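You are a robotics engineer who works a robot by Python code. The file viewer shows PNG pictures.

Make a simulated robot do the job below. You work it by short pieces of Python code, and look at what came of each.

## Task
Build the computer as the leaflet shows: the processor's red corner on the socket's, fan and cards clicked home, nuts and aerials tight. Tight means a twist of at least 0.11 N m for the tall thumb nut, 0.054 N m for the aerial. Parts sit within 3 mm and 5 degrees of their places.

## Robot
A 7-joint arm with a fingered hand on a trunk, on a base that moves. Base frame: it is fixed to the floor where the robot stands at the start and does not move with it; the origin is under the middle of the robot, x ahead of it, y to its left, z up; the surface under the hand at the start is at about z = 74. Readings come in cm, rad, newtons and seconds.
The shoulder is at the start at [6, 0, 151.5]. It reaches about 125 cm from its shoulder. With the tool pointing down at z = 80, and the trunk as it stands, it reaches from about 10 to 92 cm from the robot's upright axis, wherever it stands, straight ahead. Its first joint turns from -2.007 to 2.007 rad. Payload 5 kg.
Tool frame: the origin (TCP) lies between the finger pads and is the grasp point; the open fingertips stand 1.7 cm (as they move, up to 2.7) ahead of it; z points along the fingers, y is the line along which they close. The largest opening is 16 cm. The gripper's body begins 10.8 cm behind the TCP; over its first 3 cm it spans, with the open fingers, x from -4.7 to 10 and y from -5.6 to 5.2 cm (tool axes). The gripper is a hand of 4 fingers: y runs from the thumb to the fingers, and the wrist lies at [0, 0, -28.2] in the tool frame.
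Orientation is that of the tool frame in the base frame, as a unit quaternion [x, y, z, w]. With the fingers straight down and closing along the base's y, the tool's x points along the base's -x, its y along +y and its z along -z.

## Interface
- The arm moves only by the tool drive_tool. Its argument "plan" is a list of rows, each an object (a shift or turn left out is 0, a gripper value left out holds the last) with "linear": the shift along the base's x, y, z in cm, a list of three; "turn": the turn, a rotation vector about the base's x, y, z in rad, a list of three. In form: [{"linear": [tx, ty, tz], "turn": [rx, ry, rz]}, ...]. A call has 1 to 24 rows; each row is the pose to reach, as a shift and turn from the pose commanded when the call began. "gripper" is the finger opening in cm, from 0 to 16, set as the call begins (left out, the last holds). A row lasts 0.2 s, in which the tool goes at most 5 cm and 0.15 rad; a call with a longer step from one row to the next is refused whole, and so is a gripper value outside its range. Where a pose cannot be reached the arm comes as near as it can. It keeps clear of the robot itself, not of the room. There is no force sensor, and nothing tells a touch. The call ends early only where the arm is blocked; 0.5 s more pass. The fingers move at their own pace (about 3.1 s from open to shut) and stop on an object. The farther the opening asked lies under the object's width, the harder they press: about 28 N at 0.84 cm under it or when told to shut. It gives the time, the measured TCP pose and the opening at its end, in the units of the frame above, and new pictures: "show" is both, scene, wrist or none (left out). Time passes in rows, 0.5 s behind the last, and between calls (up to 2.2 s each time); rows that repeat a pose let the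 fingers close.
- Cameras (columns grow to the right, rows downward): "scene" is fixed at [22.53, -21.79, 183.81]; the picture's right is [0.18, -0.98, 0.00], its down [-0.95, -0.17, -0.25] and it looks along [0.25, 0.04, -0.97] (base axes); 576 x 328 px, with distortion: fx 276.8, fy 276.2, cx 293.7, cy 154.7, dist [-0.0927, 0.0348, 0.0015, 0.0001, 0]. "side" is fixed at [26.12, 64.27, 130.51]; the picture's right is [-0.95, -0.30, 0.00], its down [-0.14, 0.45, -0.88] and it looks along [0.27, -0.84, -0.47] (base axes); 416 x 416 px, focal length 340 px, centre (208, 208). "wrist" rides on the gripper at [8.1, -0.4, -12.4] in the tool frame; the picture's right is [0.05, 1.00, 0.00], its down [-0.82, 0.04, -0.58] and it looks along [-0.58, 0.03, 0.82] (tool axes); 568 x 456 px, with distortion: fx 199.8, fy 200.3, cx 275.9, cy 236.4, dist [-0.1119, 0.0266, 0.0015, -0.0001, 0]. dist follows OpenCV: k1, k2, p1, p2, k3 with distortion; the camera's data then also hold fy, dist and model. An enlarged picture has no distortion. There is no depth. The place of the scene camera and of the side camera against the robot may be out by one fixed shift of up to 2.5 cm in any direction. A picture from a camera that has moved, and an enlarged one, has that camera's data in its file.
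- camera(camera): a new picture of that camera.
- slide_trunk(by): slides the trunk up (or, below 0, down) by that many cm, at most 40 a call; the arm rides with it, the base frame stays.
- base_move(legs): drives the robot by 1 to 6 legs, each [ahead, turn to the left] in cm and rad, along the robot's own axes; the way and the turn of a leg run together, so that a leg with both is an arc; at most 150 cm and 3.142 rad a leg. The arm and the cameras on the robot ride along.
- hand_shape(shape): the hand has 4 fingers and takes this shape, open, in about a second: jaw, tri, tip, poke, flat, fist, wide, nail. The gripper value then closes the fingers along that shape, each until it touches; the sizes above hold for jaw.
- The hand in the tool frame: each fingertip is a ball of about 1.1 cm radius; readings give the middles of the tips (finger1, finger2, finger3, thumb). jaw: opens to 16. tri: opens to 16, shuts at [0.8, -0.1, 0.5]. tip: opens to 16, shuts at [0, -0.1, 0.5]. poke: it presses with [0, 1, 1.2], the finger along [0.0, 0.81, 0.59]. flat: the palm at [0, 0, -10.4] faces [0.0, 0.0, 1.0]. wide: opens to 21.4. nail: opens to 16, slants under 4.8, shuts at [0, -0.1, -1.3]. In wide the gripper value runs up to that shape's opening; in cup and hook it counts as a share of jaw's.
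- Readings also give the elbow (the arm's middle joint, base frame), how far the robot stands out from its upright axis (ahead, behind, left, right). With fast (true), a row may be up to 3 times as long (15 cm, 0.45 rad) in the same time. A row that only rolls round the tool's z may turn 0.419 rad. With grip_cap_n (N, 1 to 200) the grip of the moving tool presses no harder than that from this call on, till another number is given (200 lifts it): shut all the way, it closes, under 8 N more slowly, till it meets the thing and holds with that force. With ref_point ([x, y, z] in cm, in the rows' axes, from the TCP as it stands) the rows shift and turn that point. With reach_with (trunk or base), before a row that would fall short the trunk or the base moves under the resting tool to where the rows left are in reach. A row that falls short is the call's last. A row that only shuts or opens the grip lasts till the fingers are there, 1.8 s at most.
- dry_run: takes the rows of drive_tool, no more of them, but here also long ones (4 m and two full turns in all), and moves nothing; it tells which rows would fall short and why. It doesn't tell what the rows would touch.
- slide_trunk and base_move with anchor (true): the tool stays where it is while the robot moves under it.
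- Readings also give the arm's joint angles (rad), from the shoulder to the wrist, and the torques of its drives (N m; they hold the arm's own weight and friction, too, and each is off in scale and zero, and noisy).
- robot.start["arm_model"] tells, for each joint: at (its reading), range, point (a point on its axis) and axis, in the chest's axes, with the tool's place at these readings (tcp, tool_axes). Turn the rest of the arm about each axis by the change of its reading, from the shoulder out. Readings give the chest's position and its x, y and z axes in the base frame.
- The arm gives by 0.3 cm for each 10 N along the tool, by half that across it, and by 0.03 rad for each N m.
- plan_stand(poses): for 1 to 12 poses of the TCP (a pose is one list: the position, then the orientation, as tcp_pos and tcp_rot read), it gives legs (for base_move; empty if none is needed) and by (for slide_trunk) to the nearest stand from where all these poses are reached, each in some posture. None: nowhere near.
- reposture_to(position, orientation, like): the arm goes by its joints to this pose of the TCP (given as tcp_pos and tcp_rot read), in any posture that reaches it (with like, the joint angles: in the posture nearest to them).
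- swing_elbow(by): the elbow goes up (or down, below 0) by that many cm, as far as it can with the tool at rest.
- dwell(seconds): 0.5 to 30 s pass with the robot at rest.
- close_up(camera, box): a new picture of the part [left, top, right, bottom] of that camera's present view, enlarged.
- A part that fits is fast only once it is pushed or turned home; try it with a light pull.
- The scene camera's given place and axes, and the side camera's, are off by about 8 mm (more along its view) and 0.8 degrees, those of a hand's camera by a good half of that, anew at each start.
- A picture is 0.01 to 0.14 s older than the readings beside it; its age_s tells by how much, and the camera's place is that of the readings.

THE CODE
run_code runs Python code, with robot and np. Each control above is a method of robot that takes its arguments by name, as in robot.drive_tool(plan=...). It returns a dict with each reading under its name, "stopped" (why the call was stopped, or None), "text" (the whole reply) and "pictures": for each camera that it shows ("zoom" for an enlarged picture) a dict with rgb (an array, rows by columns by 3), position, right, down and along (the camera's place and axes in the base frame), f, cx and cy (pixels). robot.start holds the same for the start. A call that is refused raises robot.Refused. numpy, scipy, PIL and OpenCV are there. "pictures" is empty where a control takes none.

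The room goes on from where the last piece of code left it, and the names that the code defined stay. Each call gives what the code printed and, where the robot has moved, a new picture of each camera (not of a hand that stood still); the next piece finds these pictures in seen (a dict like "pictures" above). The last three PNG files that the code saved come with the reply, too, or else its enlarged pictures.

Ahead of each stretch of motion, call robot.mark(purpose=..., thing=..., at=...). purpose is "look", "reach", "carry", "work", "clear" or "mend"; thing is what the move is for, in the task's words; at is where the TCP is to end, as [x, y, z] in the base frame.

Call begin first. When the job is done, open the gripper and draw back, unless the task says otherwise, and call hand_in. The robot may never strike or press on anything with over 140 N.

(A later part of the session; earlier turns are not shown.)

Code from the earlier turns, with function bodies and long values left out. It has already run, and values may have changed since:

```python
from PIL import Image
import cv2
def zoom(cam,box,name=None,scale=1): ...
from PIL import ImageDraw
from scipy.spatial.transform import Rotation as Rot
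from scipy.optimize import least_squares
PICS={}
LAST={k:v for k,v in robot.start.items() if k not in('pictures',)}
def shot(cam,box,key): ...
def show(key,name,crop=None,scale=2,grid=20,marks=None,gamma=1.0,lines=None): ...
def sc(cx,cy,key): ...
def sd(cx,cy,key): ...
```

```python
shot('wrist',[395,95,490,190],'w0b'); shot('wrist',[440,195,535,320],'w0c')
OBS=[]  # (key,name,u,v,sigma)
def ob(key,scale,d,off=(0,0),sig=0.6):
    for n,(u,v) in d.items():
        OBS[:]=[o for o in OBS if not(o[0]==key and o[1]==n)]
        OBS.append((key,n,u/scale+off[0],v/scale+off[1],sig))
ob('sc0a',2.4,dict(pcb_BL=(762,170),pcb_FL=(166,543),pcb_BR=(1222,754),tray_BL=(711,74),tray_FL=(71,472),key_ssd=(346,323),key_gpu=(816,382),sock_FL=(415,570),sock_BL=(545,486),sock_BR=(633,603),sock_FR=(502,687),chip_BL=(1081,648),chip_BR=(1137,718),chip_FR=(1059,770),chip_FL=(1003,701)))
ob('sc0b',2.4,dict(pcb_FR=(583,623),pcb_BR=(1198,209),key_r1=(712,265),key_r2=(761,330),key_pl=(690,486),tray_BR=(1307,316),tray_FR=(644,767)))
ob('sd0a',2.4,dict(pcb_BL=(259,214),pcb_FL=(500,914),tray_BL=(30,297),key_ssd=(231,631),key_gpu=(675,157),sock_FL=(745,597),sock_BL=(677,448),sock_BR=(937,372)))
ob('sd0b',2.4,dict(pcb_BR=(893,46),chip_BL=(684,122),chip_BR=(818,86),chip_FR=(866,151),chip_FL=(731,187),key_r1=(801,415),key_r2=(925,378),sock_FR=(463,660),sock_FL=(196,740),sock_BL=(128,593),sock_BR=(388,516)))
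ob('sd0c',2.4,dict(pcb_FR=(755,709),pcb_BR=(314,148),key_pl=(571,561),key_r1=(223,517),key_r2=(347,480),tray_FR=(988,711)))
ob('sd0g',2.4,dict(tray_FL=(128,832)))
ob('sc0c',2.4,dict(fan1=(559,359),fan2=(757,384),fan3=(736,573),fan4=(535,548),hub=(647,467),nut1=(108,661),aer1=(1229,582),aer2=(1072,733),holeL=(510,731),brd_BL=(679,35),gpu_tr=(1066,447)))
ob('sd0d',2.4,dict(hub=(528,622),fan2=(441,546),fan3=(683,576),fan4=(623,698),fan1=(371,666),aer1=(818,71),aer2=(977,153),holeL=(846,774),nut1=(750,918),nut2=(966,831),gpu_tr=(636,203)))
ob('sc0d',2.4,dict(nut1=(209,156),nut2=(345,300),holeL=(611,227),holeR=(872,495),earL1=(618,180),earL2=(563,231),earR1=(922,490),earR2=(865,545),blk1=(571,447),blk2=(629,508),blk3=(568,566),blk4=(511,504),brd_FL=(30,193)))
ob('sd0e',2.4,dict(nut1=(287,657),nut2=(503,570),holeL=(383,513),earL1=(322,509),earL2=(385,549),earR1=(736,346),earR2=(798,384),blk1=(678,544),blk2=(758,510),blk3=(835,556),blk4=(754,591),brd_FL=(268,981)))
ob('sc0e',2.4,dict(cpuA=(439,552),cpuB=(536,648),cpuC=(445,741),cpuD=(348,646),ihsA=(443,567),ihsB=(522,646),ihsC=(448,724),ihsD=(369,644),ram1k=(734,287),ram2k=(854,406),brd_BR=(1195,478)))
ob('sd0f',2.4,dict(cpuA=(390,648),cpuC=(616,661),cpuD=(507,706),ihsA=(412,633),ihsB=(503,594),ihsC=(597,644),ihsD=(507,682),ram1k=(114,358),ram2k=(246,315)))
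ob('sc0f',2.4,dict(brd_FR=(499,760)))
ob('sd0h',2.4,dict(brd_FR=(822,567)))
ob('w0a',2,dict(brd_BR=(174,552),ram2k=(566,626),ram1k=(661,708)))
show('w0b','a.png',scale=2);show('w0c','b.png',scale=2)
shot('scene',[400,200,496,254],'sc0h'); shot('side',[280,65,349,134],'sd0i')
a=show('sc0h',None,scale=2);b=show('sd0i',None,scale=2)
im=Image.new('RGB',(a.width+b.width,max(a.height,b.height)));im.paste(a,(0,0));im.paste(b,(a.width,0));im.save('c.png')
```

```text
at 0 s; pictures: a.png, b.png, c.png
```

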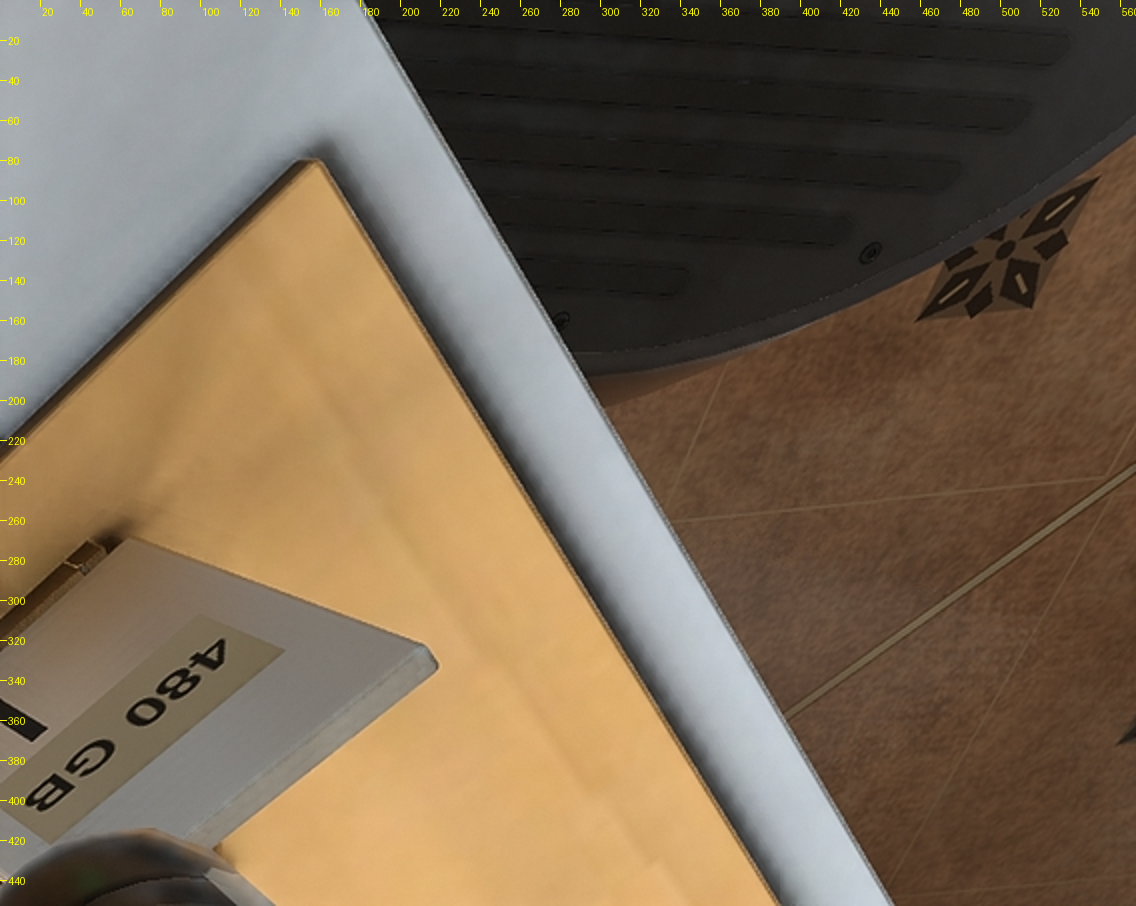

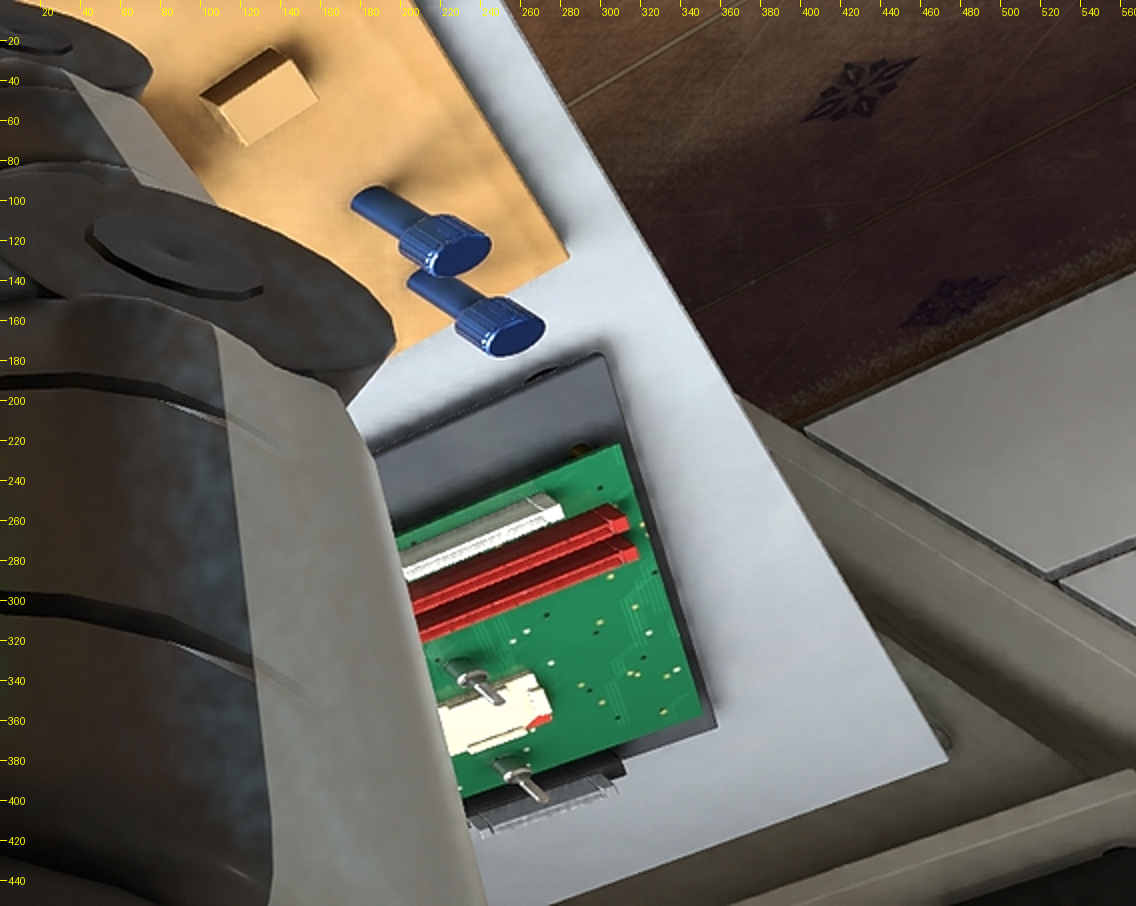

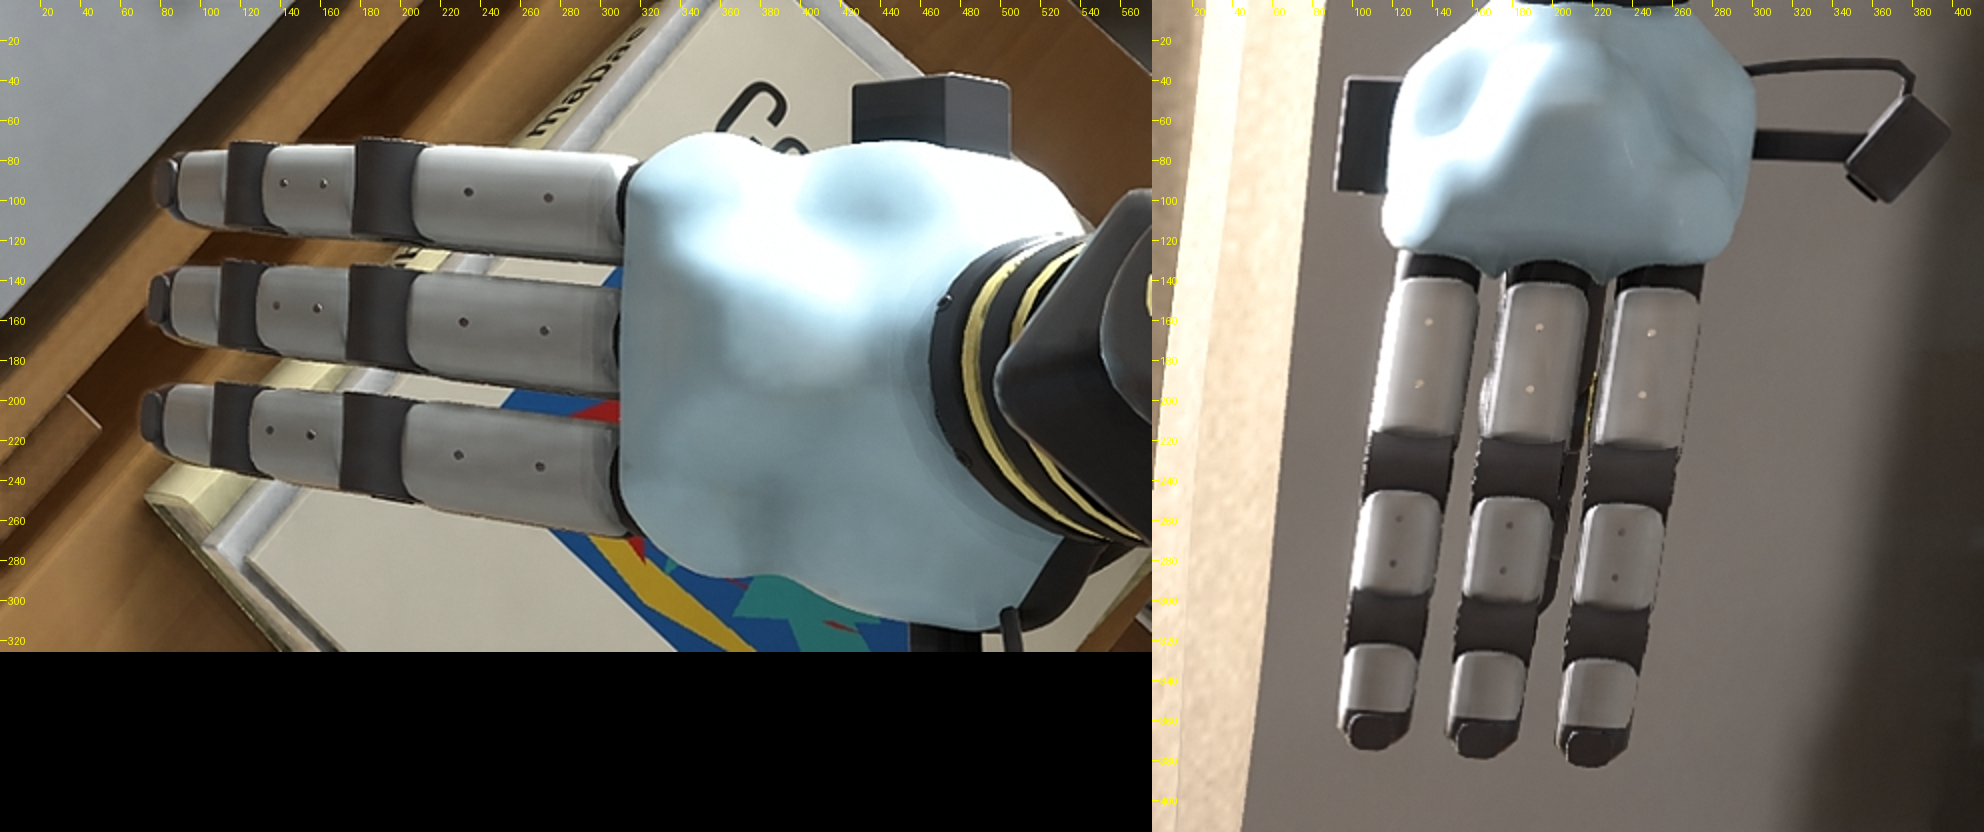

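```python
ob('w0b',2,dict(brd_FR=(319,161)))
ob('w0c',2,dict(brd_FL=(569,258),nut2=(461,253),nut1=(515,336),pcb_FR=(620,445),pcb_FL=(703,716),tray_FR=(604,355),tray_FL=(717,726),blk3=(291,57),blk4=(319,98),blk1=(246,145),blk2=(216,104)))
sA=[[(548,197),(468,191),(323,183),(284,183)],[(544,330),(463,322),(317,307),(276,305)],[(540,466),(458,455),(311,434),(269,430)]]
sB=[[(1428,322),(1419,384),(1399,518),(1392,563)],[(1539,327),(1530,388),(1509,525),(1502,570)],[(1651,333),(1642,394),(1621,532),(1614,577)]]
TOOLX=[]  # (name, posekey, axis, value, sigma)
for i,tx in enumerate([-3,0,3]):
    for j in range(4):
        n=f's0_{i}{j}'
        ob('sc0h',2,{n:sA[i][j]}); ob('sd0i',2,{n:(sB[i][j][0]-1152,sB[i][j][1])})
        TOOLX.append((n,'sc0h',0,tx,0.06))
LEVEL=[['pcb_BL','pcb_FL','pcb_BR','pcb_FR'],['brd_BL','brd_FL','brd_BR','brd_FR'],['tray_BL','tray_FL','tray_BR','tray_FR'],['nut1','nut2'],['aer1','aer2'],['key_r1','key_r2']]
def Rm(q): return Rot.from_quat(q).as_matrix()
def camR(p): 
    M=np.array([p['right'],p['down'],p['along']]).T
    u,s,vt=np.linalg.svd(M); return u@vt
CAL={'scene':np.zeros(6),'side':np.zeros(6),'wrist':np.zeros(6)}
POSEC={}
def pkey(p): return tuple(np.round(np.r_[p['tcp_pos'],p['tcp_rot']],3))
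_w=robot.start['pictures']['wrist']; _R=Rm(robot.start['tcp_rot'])
WR0=_R.T@camR(_w); WP0=_R.T@(np.array(_w['position'])-np.array(robot.start['tcp_pos']))
print(WR0.T,WP0)
def toolpose(p,posec=None):
    # tool pose from the camera data when it is a wrist picture (finer than the rounded quaternion)
    posec=POSEC if posec is None else posec
    if p['cam']=='wrist':
        R=camR(p)@WR0.T; t=np.array(p['position'])-R@WP0
    else:
        R=Rm(p['tcp_rot']); t=np.array(p['tcp_pos'],float)
    c=posec.get(pkey(p))
    if c is not None:
        R=Rot.from_rotvec(c[3:]).as_matrix()@R; t=t+c[:3]
    return R,t
def campose(p,cal=None,posec=None):
    cal=CAL if cal is None else cal
    c=cal[p['cam']]
    if p['cam']=='wrist':
        R,t=toolpose(p,posec)
        return R@WR0@Rot.from_rotvec(c[3:]).as_matrix(), t+R@(WP0+c[:3])
    return camR(p)@Rot.from_rotvec(c[3:]).as_matrix(), np.array(p['position'])+c[:3]
def P_(k): return PICS[k] if isinstance(k,str) else k
def proj(k,X):
    p=P_(k);R,t=campose(p); x=(np.asarray(X,float)-t)@R
    return np.stack([p['cx']+p['f']*x[...,0]/x[...,2],p['cy']+p['f']*x[...,1]/x[...,2]],-1)
def ray(k,u,v):
    p=P_(k);R,t=campose(p); d=R@np.array([(u-p['cx'])/p['f'],(v-p['cy'])/p['f'],1]); return t,d/np.linalg.norm(d)
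def onz(k,u,v,z):
    t,d=ray(k,u,v); return t+d*(z-t[2])/d[2]
def tri(obs):
    A=np.zeros((3,3));b=np.zeros(3)
    for k,u,v in obs:
        t,d=ray(k,u,v);M=np.eye(3)-np.outer(d,d);A+=M;b+=M@t
    return np.linalg.solve(A,b)
PT={}
EXTRA=[]
POSE_SIG=np.r_[[0.05]*3,[0.002]*3]
def BA(verbose=True):
    from scipy.sparse import lil_matrix
    names=sorted({o[1] for o in OBS}); 
    names=[n for n in names if len({(PICS[o[0]]['cam'],pkey(PICS[o[0]]) if PICS[o[0]]['cam']=='wrist' else 0) for o in OBS if o[1]==n})>1]
    idx={n:i for i,n in enumerate(names)}
    obs=[o for o in OBS if o[1] in idx]
    X0=np.array([tri([(o[0],o[2],o[3]) for o in obs if o[1]==n]) for n in names])
    pk=sorted({pkey(PICS[o[0]]) for o in obs if PICS[o[0]]['cam']=='wrist'}|{pkey(PICS[t[1]]) for t in TOOLX})
    keys=sorted({o[0] for o in obs})
    grp={k:(np.array([idx[o[1]] for o in obs if o[0]==k]),np.array([o[2:4] for o in obs if o[0]==k]),np.array([o[4] for o in obs if o[0]==k])) for k in keys}
    def un(x):
        cal={'scene':x[0:6],'side':x[6:12],'wrist':x[12:18]}
        pc={k:x[18+6*i:24+6*i] for i,k in enumerate(pk)}
        return cal,pc,x[18+6*len(pk):].reshape(-1,3)
    def res(x,det=False):
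        cal,pc,X=un(x);r=[];D={}
        for k in keys:
            p=PICS[k];R,t=campose(p,cal,pc);i,uv,s=grp[k]
            y=(X[i]-t)@R; e=np.stack([p['cx']+p['f']*y[:,0]/y[:,2],p['cy']+p['f']*y[:,1]/y[:,2]],-1)-uv
            D[k]=(i,e); r.append((e/s[:,None]).ravel())
        if det: return D
        for c in('scene','side'): r.append(cal[c]/np.r_[[1.5]*3,[0.012]*3])
        r.append(cal['wrist']/np.r_[[0.4]*3,[0.007]*3])
        for k in pk: r.append(pc[k]/POSE_SIG)
        for g in LEVEL:
            z=np.array([X[idx[n],2] for n in g if n in idx])
            if len(z)>1: r.append((z-z.mean())/0.02)
        for n,k,ax,val,s in TOOLX:
            R,t=toolpose(PICS[k],pc); r.append([(((X[idx[n]]-t)@R)[ax]-val)/s])
        for f in EXTRA: r.append(f(cal,pc,lambda n:X[idx[n]]))
        return np.concatenate(r)
    x0=np.r_[CAL['scene'],CAL['side'],CAL['wrist'],np.concatenate([POSEC.get(k,np.zeros(6)) for k in pk]),X0.ravel()]
    s=least_squares(res,x0,loss='soft_l1',f_scale=2,x_scale='jac',max_nfev=40)
    cal,pc,X=un(s.x)
    CAL.update({k:v.copy() for k,v in cal.items()});POSEC.update({k:v.copy() for k,v in pc.items()})
    PT.update({n:X[i].copy() for n,i in idx.items()})
    if verbose:
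        cov=np.linalg.pinv(s.jac.T@s.jac);sd_=np.sqrt(np.diag(cov))
        for j,k in enumerate(cal): print(k,np.round(cal[k],4),'+-',np.round(sd_[6*j:6*j+6],4))
        for k in pk: print('pose',k[:3],np.round(pc[k],4))
        D=res(s.x,True)
        for k,(i,e) in D.items():
            bad=[(names[a],np.round(b,1)) for a,b in zip(i,e) if np.abs(b).max()>1.5]
            print(k,len(i),'rms %.2f'%np.sqrt((e**2).mean()),bad)
BA()
for n in sorted(PT): print(n,PT[n])
```

```text
[[ 0.053  0.999 -0.   ]
 [-0.815  0.043 -0.578]
 [-0.577  0.03   0.816]] [  8.164  -0.356 -12.384]
scene [ 0.386  0.416 -0.268  0.006  0.015 -0.003] +- [0.222 0.489 0.543 0.001 0.002 0.005]
side [ 0.295 -0.597  0.228  0.011 -0.006 -0.002] +- [0.602 0.828 0.414 0.001 0.004 0.002]
wrist [ 0.031  0.012 -0.003 -0.006  0.001 -0.001] +- [0.141 0.381 0.376 0.003 0.004 0.004]
pose (np.float64(29.74), np.float64(-67.09), np.float64(102.81)) [-0.001  0.     0.     0.    -0.001 -0.   ]
sc0a 15 rms 0.35 []
sc0b 6 rms 0.37 []
sc0c 10 rms 0.58 [('gpu_tr', array([-0. ,  2.1]))]
sc0d 12 rms 0.30 []
sc0e 10 rms 0.31 []
sc0f 1 rms 0.15 []
sc0h 12 rms 0.12 []
sd0a 8 rms 0.20 []
sd0b 11 rms 0.21 []
sd0c 6 rms 0.32 []
sd0d 11 rms 0.37 []
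sd0e 12 rms 0.25 []
sd0f 9 rms 0.11 []
sd0g 1 rms 0.37 []
sd0h 1 rms 0.21 []
sd0i 12 rms 0.14 []
w0a 3 rms 0.43 []
w0b 1 rms 0.23 []
w0c 11 rms 0.48 []
aer1 [ 52.631 -42.729  83.809]
aer2 [ 47.898 -39.188  83.809]
blk1 [ 40.781 -25.076  75.754]
blk2 [ 39.398 -26.943  75.736]
blk3 [ 37.526 -25.542  75.786]
blk4 [ 38.911 -23.701  75.777]
brd_BR [ 44.17  -59.803  74.764]
brd_FL [45.307 -8.987 74.766]
brd_FR [ 20.51  -42.107  74.769]
chip_BL [ 71.392 -12.402  76.45 ]
chip_BR [ 69.389 -14.468  76.492]
chip_FL [ 69.296 -10.426  76.49 ]
chip_FR [ 67.336 -12.49   76.491]
cpuA [ 38.343 -39.166  75.003]
cpuC [ 33.225 -40.     75.081]
cpuD [ 35.325 -37.022  75.109]
earL1 [ 48.569 -25.167  75.112]
earL2 [ 46.838 -23.886  75.178]
earR1 [ 41.374 -34.825  75.215]
earR2 [ 39.664 -33.495  75.226]
fan1 [ 57.904 -24.761  76.276]
fan2 [ 58.177 -30.422  76.286]
fan3 [ 52.5   -30.656  76.345]
fan4 [ 52.218 -24.986  76.363]
gpu_tr [ 56.002 -38.422  81.763]
holeL [ 47.21  -25.183  75.244]
hub [ 55.214 -27.719  76.25 ]
ihsA [ 37.883 -39.258  75.434]
ihsB [ 36.112 -41.665  75.536]
ihsC [ 33.68  -39.953  75.478]
ihsD [ 35.433 -37.533  75.452]
key_gpu [78.443 -2.912 76.695]
key_pl [57.633 -4.325 76.601]
key_r1 [64.356 -3.576 76.644]
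key_r2 [62.654 -5.371 76.643]
key_ssd [77.709 11.529 76.642]
nut1 [ 46.391 -14.     78.64 ]
nut2 [ 43.128 -18.348  78.642]
pcb_BL [85.677  0.322 75.974]
pcb_BR [ 68.963 -17.13   75.98 ]
pcb_FL [69.899 15.377 75.975]
pcb_FR [53.186 -2.044 75.974]
ram1k [ 46.482 -45.632  78.442]
ram2k [ 43.839 -49.195  78.428]
s0_00 [ 32.763 -61.325 112.255]
s0_01 [ 32.764 -60.306 110.735]
s0_02 [ 32.773 -58.56  107.374]
s0_03 [ 32.771 -58.171 106.199]
s0_10 [ 29.755 -61.321 112.261]
s0_11 [ 29.747 -60.279 110.781]
s0_12 [ 29.777 -58.57  107.359]
s0_13 [ 29.769 -58.13  106.203]
s0_20 [ 26.754 -61.336 112.239]
s0_21 [ 26.747 -60.282 110.771]
s0_22 [ 26.772 -58.581 107.347]
s0_23 [ 26.761 -58.118 106.205]
sock_BL [73.678  4.497 76.257]
sock_BR [70.425  1.084 76.251]
sock_FL [70.245  7.722 76.279]
sock_FR [67.027  4.337 76.239]
tray_BL [89.247  2.786 74.949]
tray_FL [72.116 19.07  74.958]
tray_FR [49.599 -4.485 74.951]
at 0 s; pictures: none, as the robot has not moved
```

```python
def frame(o,ang):
    c,s=np.cos(ang),np.sin(ang); return np.array([o[0],o[1],0.]),np.array([[c,-s,0],[s,c,0],[0,0,1.]])
def mkframes():
    global FB,FP,angB,angP
    a,b,c,d=[PT[k] for k in('pcb_FL','pcb_FR','pcb_BR','pcb_BL')]
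    u=(b-a)+(c-d); v=(d-a)+(c-b)
    angB=(np.arctan2(u[1],u[0])+np.arctan2(v[1],v[0])-np.pi/2)/2
    FB=frame((a+b+c+d)/4,angB)
    a,b,c=[PT[k] for k in('brd_FL','brd_FR','brd_BR')]
    u=b-a;v=c-b
    angP=(np.arctan2(u[1],u[0])+np.arctan2(v[1],v[0])-np.pi/2)/2
    FP=frame((a+c)/2,angP)
mkframes()
def W(F,p): return F[0]+np.asarray(p,float)@F[1].T
def L(F,p): return (np.asarray(p,float)-F[0])@F[1]
print(np.degrees(angB),np.degrees(angP),FB[0],FP[0])
def ortho(k,F,ax,val,r0,r1,ppc=60,name=None,gamma=1.0,step=1.0,marks=None,raw=False):
    # ax: which local axis is fixed; r0,r1: ranges of the other two (r1 drawn upward)
    p=P_(k); o=[i for i in range(3) if i!=ax]
    A=r0[0]+(np.arange(int((r0[1]-r0[0])*ppc))+.5)/ppc; B=r1[1]-(np.arange(int((r1[1]-r1[0])*ppc))+.5)/ppc
    G=np.zeros((len(B),len(A),3));G[...,o[0]]=A[None];G[...,o[1]]=B[:,None];G[...,ax]=val
    uv=proj(p,W(F,G))-0.5
    a=cv2.remap(p['rgb'],uv[...,0].astype(np.float32),uv[...,1].astype(np.float32),cv2.INTER_CUBIC)
    if raw: return a
    if gamma!=1: a=(255*(a/255.)**gamma).astype(np.uint8)
    im=Image.fromarray(a);d=ImageDraw.Draw(im)
    xs=np.arange(np.ceil(r0[0]/step)*step,r0[1],step);ys=np.arange(np.ceil(r1[0]/step)*step,r1[1],step)
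    for x in xs:
        X=(x-r0[0])*ppc;d.text((X+2,0),'%g'%round(x,2),fill=(255,255,0))
        for y in ys:
            Y=(r1[1]-y)*ppc; d.line([(X-2,Y),(X+2,Y)],fill=(0,255,255));d.line([(X,Y-2),(X,Y+2)],fill=(0,255,255))
    for y in ys: d.text((0,(r1[1]-y)*ppc+1),'%g'%round(y,2),fill=(255,255,0))
    if marks:
        for m in marks:
            X=(m[0]-r0[0])*ppc;Y=(r1[1]-m[1])*ppc
            d.line([(X-8,Y),(X+8,Y)],fill=(255,0,255));d.line([(X,Y-8),(X,Y+8)],fill=(255,0,255))
    if name: im.save(name)
    return im
def cat(ims,name,vert=False):
    if vert:
        im=Image.new('RGB',(max(i.width for i in ims),sum(i.height for i in ims)));y=0
        for i in ims: im.paste(i,(0,y));y+=i.height
    else:
        im=Image.new('RGB',(sum(i.width for i in ims),max(i.height for i in ims)));x=0
        for i in ims: im.paste(i,(x,0));x+=i.width
    if name: im.save(name)
    return im
for n in sorted(PT):
    if n[:3] in('pcb','key','soc','tra'): print(n,L(FB,PT[n]))
for n in sorted(PT):
    if n[:3] not in('pcb','key','soc','tra','s0_','chi'): print(n,L(FP,PT[n]))
for n,o in dict(studL=[('sc0a',420,429),('sd0a',528,478)],studR=[('sc0b',582,143),('sd0b',566,450)],postL=[('sc0a',668,101),('sd0a',112,208)],postR=[('sc0b',1213,279),('sd0c',449,72)],
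   shL=[('sc0a',425,451),('sd0a',540,536)],shR=[('sc0b',585,162),('sd0b',573,507)]).items():
    print(n,L(FB,tri([(k,u/2.4,v/2.4) for k,u,v in o])))
ortho('sc0a',FB,2,76.8,(-17,4),(-9,12),50,'a.png')
ortho('sc0b',FB,2,76.8,(2,17),(-12,12),50,'b.png')
```

```text
-133.73653334357562 -126.80806099312547 [69.431 -0.869  0.   ] [ 44.738 -34.395   0.   ]
key_gpu [-4.754  7.924 76.695]
key_pl [10.654 -6.135 76.601]
key_r1 [ 5.465 -1.796 76.644]
key_r2 [ 7.938 -1.785 76.643]
key_ssd [-14.68   -2.59   76.642]
pcb_BL [-12.092  10.915  75.974]
pcb_BR [12.073 10.904 75.98 ]
pcb_FL [-12.061 -10.893  75.975]
pcb_FR [ 12.08  -10.925  75.974]
sock_BL [-6.813 -0.641 76.257]
sock_BR [-2.097 -0.632 76.251]
sock_FL [-6.769 -5.352 76.279]
sock_FR [-2.099 -5.336 76.239]
tray_BL [-16.34   11.791  74.949]
tray_FL [-16.262 -11.845  74.958]
tray_FR [ 16.324 -11.83   74.951]
aer1 [ 1.944 11.313 83.809]
aer2 [ 1.945  5.402 83.809]
blk1 [-5.09  -8.752 75.754]
blk2 [-2.767 -8.74  75.736]
blk3 [ -2.767 -11.079  75.786]
blk4 [ -5.071 -11.072  75.777]
brd_BR [20.683 14.767 74.764]
brd_FL [-20.683 -14.767  74.766]
brd_FR [ 20.691 -14.778  74.769]
cpuA [ 7.651 -2.262 75.003]
cpuC [11.386 -5.86  75.081]
cpuD [ 7.743 -5.963 75.109]
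earL1 [-9.683 -2.462 75.112]
earL2 [-9.671 -4.616 75.178]
earR1 [ 2.36  -2.436 75.215]
earR2 [ 2.32  -4.601 75.226]
fan1 [-15.601   4.769  76.276]
fan2 [-11.232   8.379  76.286]
fan3 [-7.644  3.974 76.345]
fan4 [-12.014   0.351  76.363]
gpu_tr [-3.524 11.431 81.763]
holeL [-8.856 -3.54  75.244]
hub [-11.621   4.387  76.25 ]
ihsA [ 8.001 -2.575 75.434]
ihsB [10.989 -2.551 75.536]
ihsC [11.076 -5.525 75.478]
ihsD [ 8.088 -5.571 75.452]
nut1 [-17.319 -10.896  78.64 ]
nut2 [-11.883 -10.903  78.642]
ram1k [ 7.952  8.129 78.442]
ram2k [12.389  8.147 78.428]
studL [-9.596 -2.944 78.193]
studR [ 0.751 -2.939 78.206]
postL [-14.627   9.364  77.899]
postR [14.681  9.426 77.884]
shL [-9.572 -3.022 76.984]
shR [ 0.748 -3.004 76.984]
at 0 s; pictures: a.png, b.png
```

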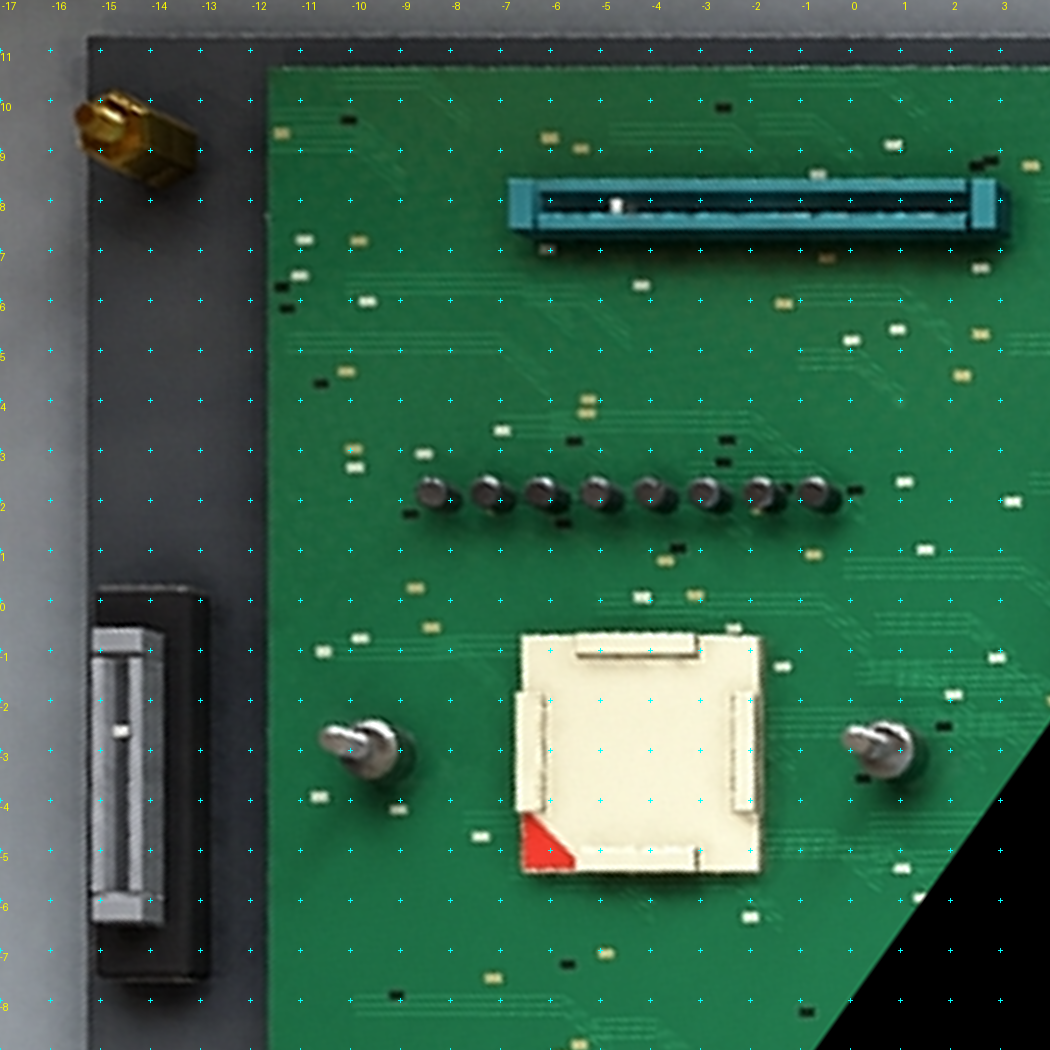

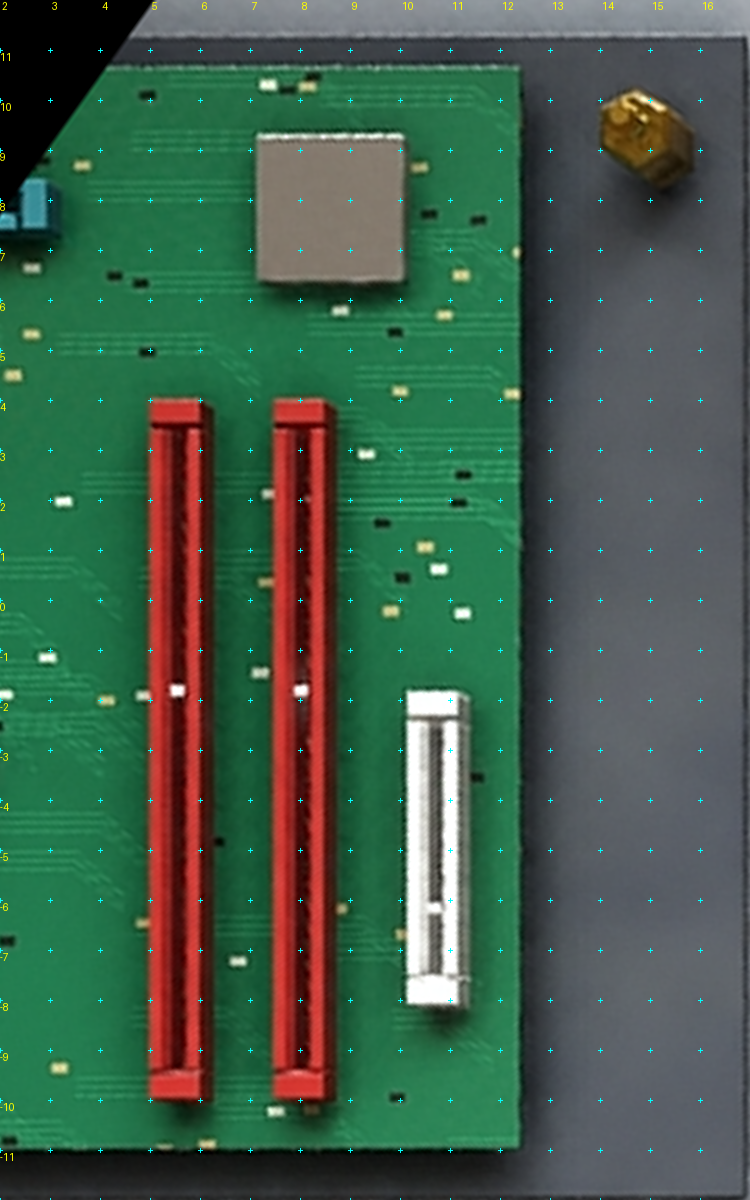

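```python
cat([ortho('sc0e',FP,2,78.44,(6,19),(-1,15),55),ortho('sc0f',FP,2,85.0,(14,20),(-11,5),55)],'a.png')
cat([ortho('sd0f',FP,0,7.68,(-1,15),(74,80),60),ortho('sd0f',FP,0,12.12,(-1,15),(74,80),60),ortho('sd0f',FP,0,16.5,(3,19),(74,81),60)],'b.png',True)
cat([ortho('sd0f',FP,0,16.45,(-10,1),(74,87),60),ortho('sd0d',FP,1,11.0,(-19,-2),(74,84),60)],'c.png')
for n,o in dict(ssd1=[('sc0f',852,303),('sd0f',703,134)],ssd2=[('sc0f',668,493),('sd0f',927,226)],pl1=[('sc0e',1067,462),('sd0f',312,212)],pl2=[('sc0e',936,597),('sd0f',455,275)],
 r1f=[('sc0e',533,484),('sd0f',331,474)],r2f=[('sc0e',658,604),('sd0f',466,426)],r2b=[('sc0e',985,275),('sd0f',106,246)],
 hs1=[('sc0d',749,203),('sd0e',388,345)],hs2=[('sc0d',596,353),('sd0e',560,449)],hs3=[('sc0d',897,353),('sd0e',584,271)],hs4=[('sc0d',742,500),('sd0e',756,375)],
 gbr1=[('sc0c',687,56),('sd0d',87,328)],gbr2=[('sc0c',643,96),('sd0d',130,361)],gsh1=[('sc0c',733,204),('sd0d',268,367)],gsh2=[('sc0c',990,457),('sd0d',617,262)],gbot=[('sc0c',1016,519),('sd0d',637,433)],gbr3=[('sc0c',619,181),('sd0d',139,624)]).items():
    print(n,L(FP,tri([(k,u/2.4,v/2.4) for k,u,v in o])))
```

```text
ssd1 [17.352 -1.594 85.463]
ssd2 [17.391 -8.294 85.493]
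pl1 [17.327 11.042 78.952]
pl2 [17.317  5.774 79.089]
r1f [ 7.892  0.232 78.465]
r2f [12.44   0.382 78.377]
r2b [12.397 13.434 78.382]
hs1 [-6.518 -0.729 77.35 ]
hs2 [-6.447 -6.621 77.465]
hs3 [-0.789 -0.692 77.377]
hs4 [-0.839 -6.54  77.388]
gbr1 [-18.412  11.628  82.603]
gbr2 [-18.387   9.936  82.486]
gsh1 [-14.736  10.01   81.23 ]
gsh2 [-4.904 10.109 81.069]
gbot [-3.491 11.169 75.692]
gbr3 [-18.391   9.929  75.857]
at 0 s; pictures: a.png, b.png, c.png
```

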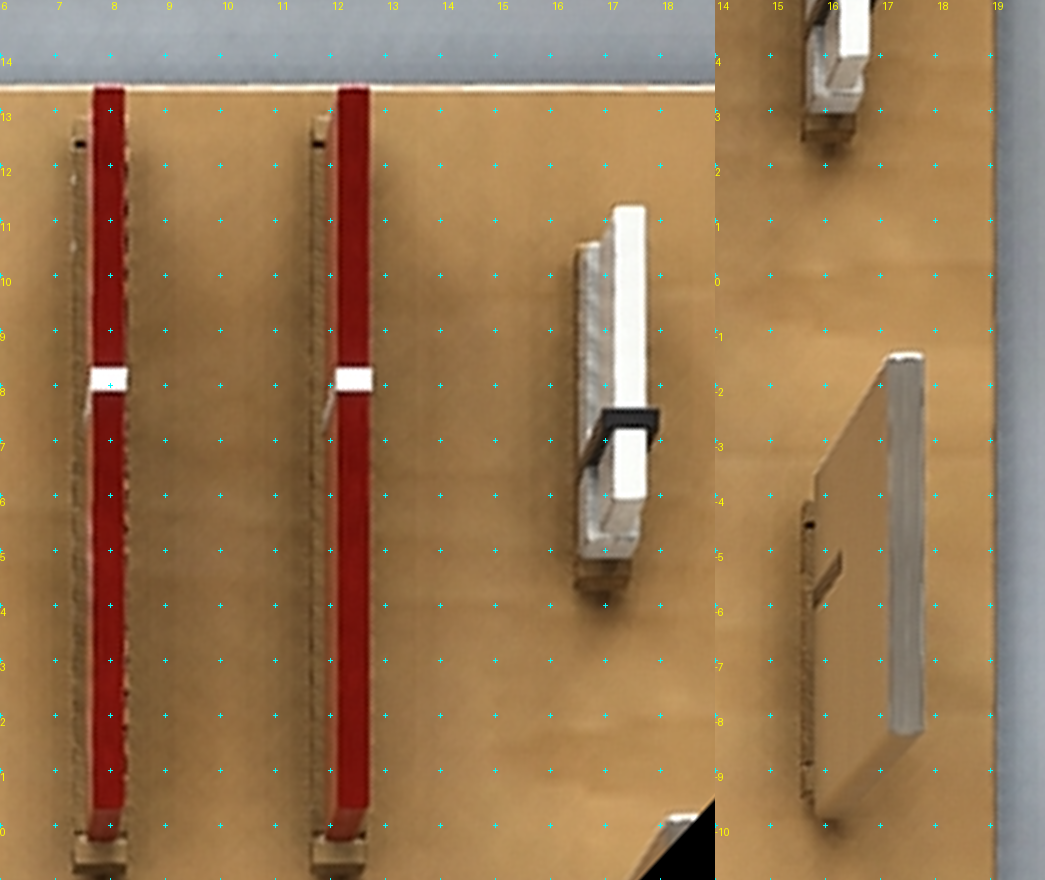

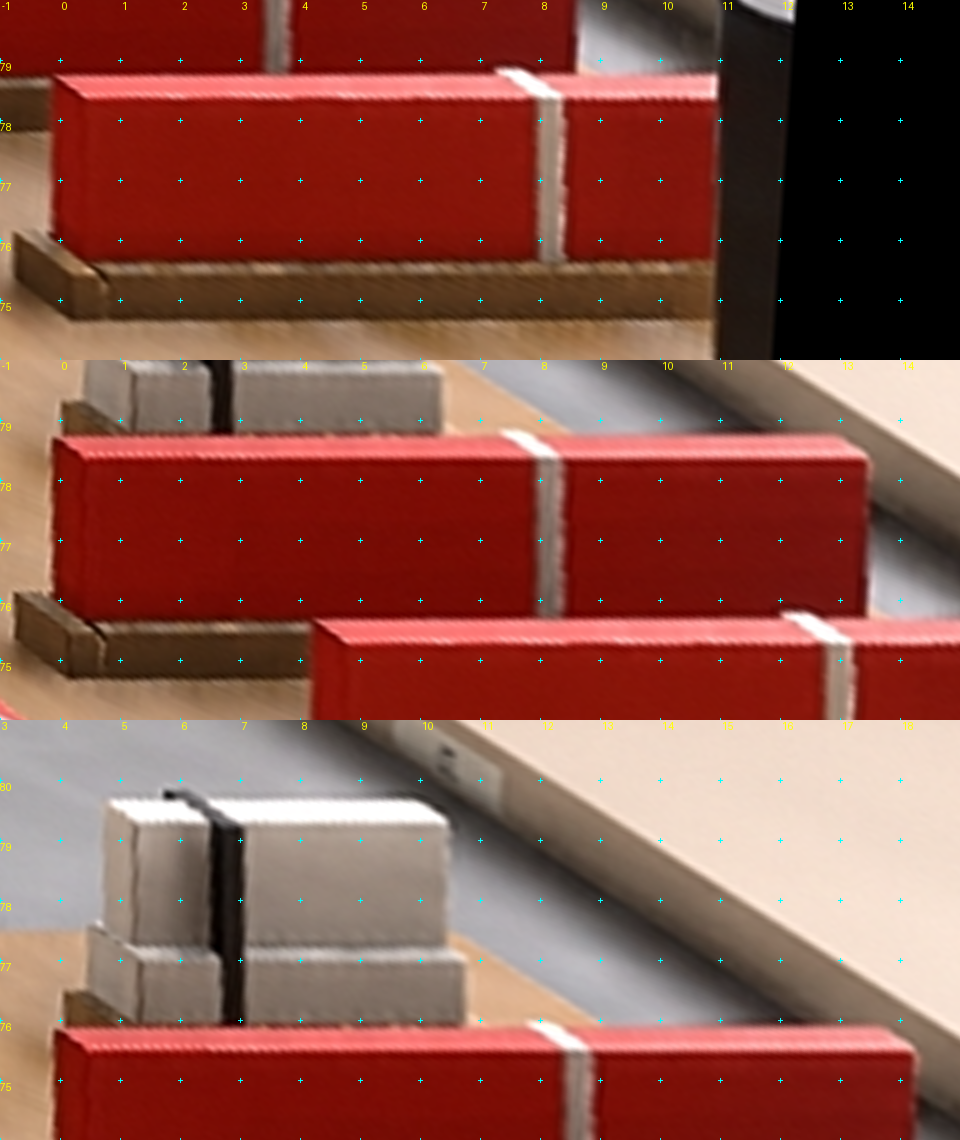

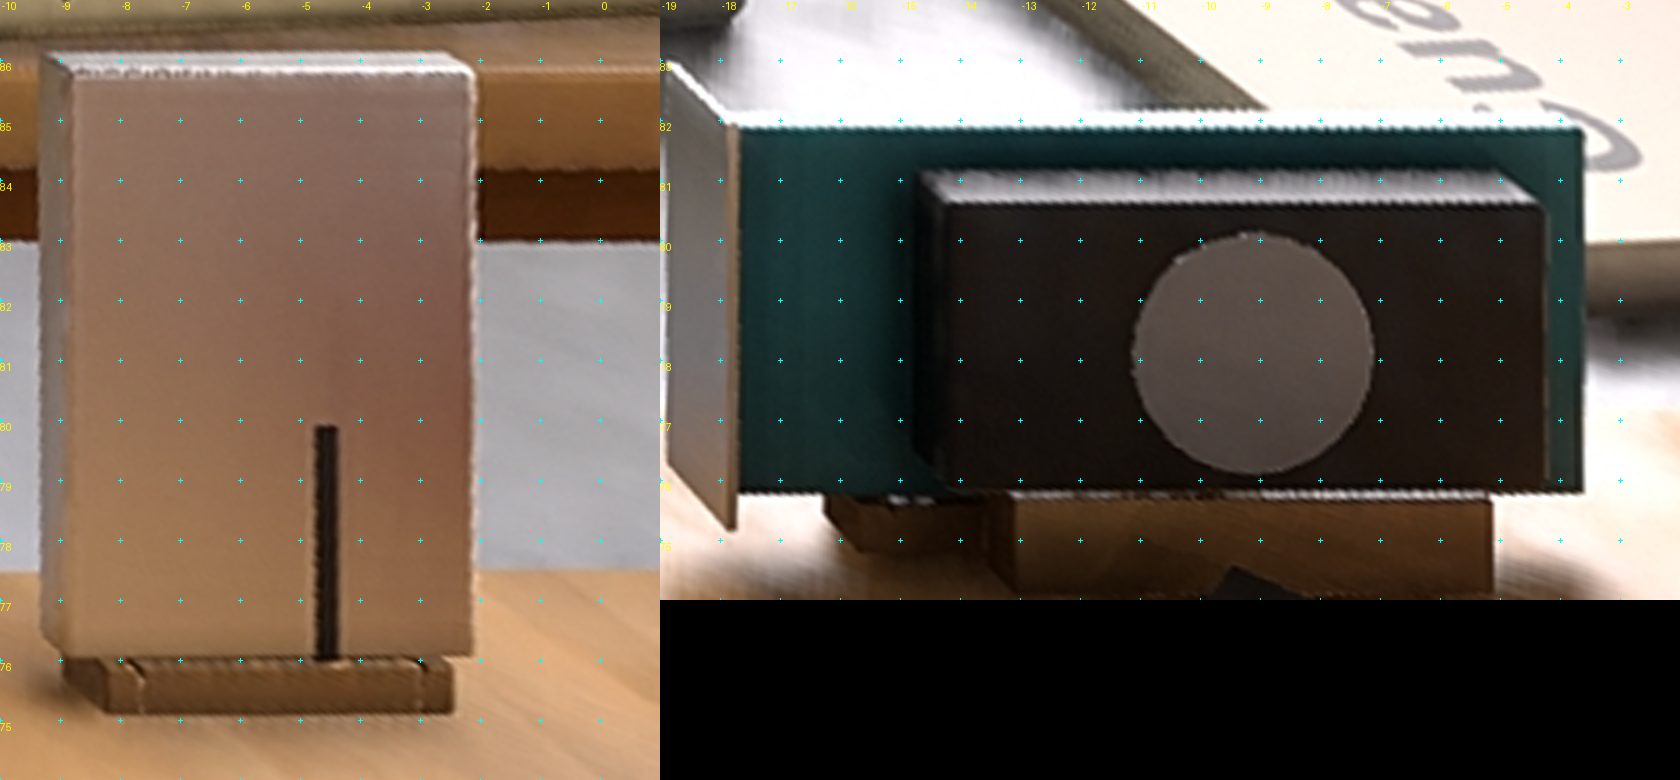

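```python
shot('scene',[240,0,420,125],'scL'); shot('side',[0,110,200,280],'sdL')
cat([show('scL',None,scale=2,grid=50),show('sdL',None,scale=2,grid=50)],'a.png')
AM=robot.start['arm_model']
def FK(q,chest=np.array([0.06,-0.1,151.59])):
    R=np.array(AM['tool_axes']).T; t=np.array(AM['tcp'],float); pts=[np.array(p,float) for p in AM['point']]
    for i in range(6,-1,-1):
        a=np.array(AM['axis'][i]);a=a/np.linalg.norm(a);p=np.array(AM['point'][i],float)
        M=Rot.from_rotvec(a*(q[i]-AM['at'][i])).as_matrix()
        R=M@R;t=M@(t-p)+p
        for j in range(i+1,7): pts[j]=M@(pts[j]-p)+p
    return R,t+chest,[p+chest for p in pts]
def Rdown(psi):
    c,s=np.cos(psi),np.sin(psi); return np.array([[c,s,0],[s,-c,0],[0,0,-1.]])
def IK(pos,R,q0):
    q0=np.array(q0)
    def r(q):
        Rr,t,_=FK(q); return np.r_[(t-pos),30*Rot.from_matrix(Rr@R.T).as_rotvec(),0.05*(q-q0)[:6]]
    return least_squares(r,q0).x
q=np.array(AM['at'])
for nm,pos in dict(cpu=W(FP,[9.5,-4,76]),ssd=W(FP,[17.4,-5,85]),hs=W(FP,[-3.6,-3.6,77]),nut=W(FP,[-15,-11,78]),gpu=W(FP,[-11,11,81]),sock=W(FB,[-4.4,-3,77]),postL=W(FB,[-14.6,9.4,84]),postR=W(FB,[14.6,9.4,84]),ssds=W(FB,[-14.6,-3.5,86])).items():
    q=IK(pos,Rdown(np.pi),q); print(nm,pos,q,'psi range',np.round(180+np.degrees(q[6]-3.0)),np.round(180+np.degrees(q[6]+3.0)),FK(q)[2][3])
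d=W(FP,[9.5,-4,90])-np.array(LAST['tcp_pos'])
r=robot.dry_run(plan=[dict(linear=list(d),turn=[0,0,-0.64]),dict(linear=list(W(FB,[-4.4,-3,85])-np.array(LAST['tcp_pos'])),turn=[0,0,-2.3]),dict(linear=list(W(FB,[-4.4,-3,77])-np.array(LAST['tcp_pos'])),turn=[0,0,-3.9])])
print(r)
```

```text
cpu [ 35.844 -39.604  76.   ] [ 0.851  1.51  -0.073  1.74  -0.595 -0.131 -1.835] psi range -97.0 247.0 [ 38.87  -37.915 150.33 ]
ssd [ 30.31 -45.33  85.  ] [ 1.041  1.329 -0.039  1.867 -0.617 -0.066 -2.005] psi range -107.0 237.0 [ 30.929 -42.861 159.389]
hs [ 44.013 -29.356  77.   ] [ 0.575  1.491 -0.078  1.794 -0.503 -0.163 -1.655] psi range -87.0 257.0 [ 47.925 -27.598 151.261]
nut [ 44.918 -15.795  78.   ] [ 0.265  1.488 -0.102  1.931 -0.359 -0.295 -1.499] psi range -78.0 266.0 [ 54.309 -13.599 151.445]
gpu [ 60.136 -32.178  81.   ] [ 0.576  1.445  0.05   1.511 -0.259  0.193 -1.885] psi range -100.0 244.0 [ 48.187 -27.124 153.602]
sock [70.306  4.384 77.   ] [-0.008  1.535  0.081  1.387 -0.354  0.234 -1.214] psi range -61.0 282.0 [ 56.104   0.695 149.069]
postL [86.317  3.181 84.   ] [ 0.035  1.581  0.155  0.943 -0.263  0.635 -1.394] psi range -72.0 272.0 [ 55.933  -1.117 146.818]
postR [ 66.13  -17.916  84.   ] [ 0.329  1.384  0.05   1.571 -0.257  0.193 -1.638] psi range -86.0 258.0 [ 53.32  -15.955 156.606]
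ssds [76.996 12.1   86.   ] [-0.085  1.424  0.128  1.322 -0.317  0.416 -1.175] psi range -59.0 285.0 [ 55.849   4.733 154.677]
{'stopped': None, 'text': 'every row is in reach\nfingertips at the last pose, as now bent (base frame): [[66.4, -4.2, 76.3], [64.2, -2.1, 76.3], [62.0, -0.1, 76.3], [76.7, 11.1, 76.6]]', 'every row is in reach': '', 'fingertips at the last pose, as now bent (base frame)': [[66.4, -4.2, 76.3], [64.2, -2.1, 76.3], [62.0, -0.1, 76.3], [76.7, 11.1, 76.6]], 'pictures': {}}
at 0 s; pictures: scene, wrist, side, a.png
```

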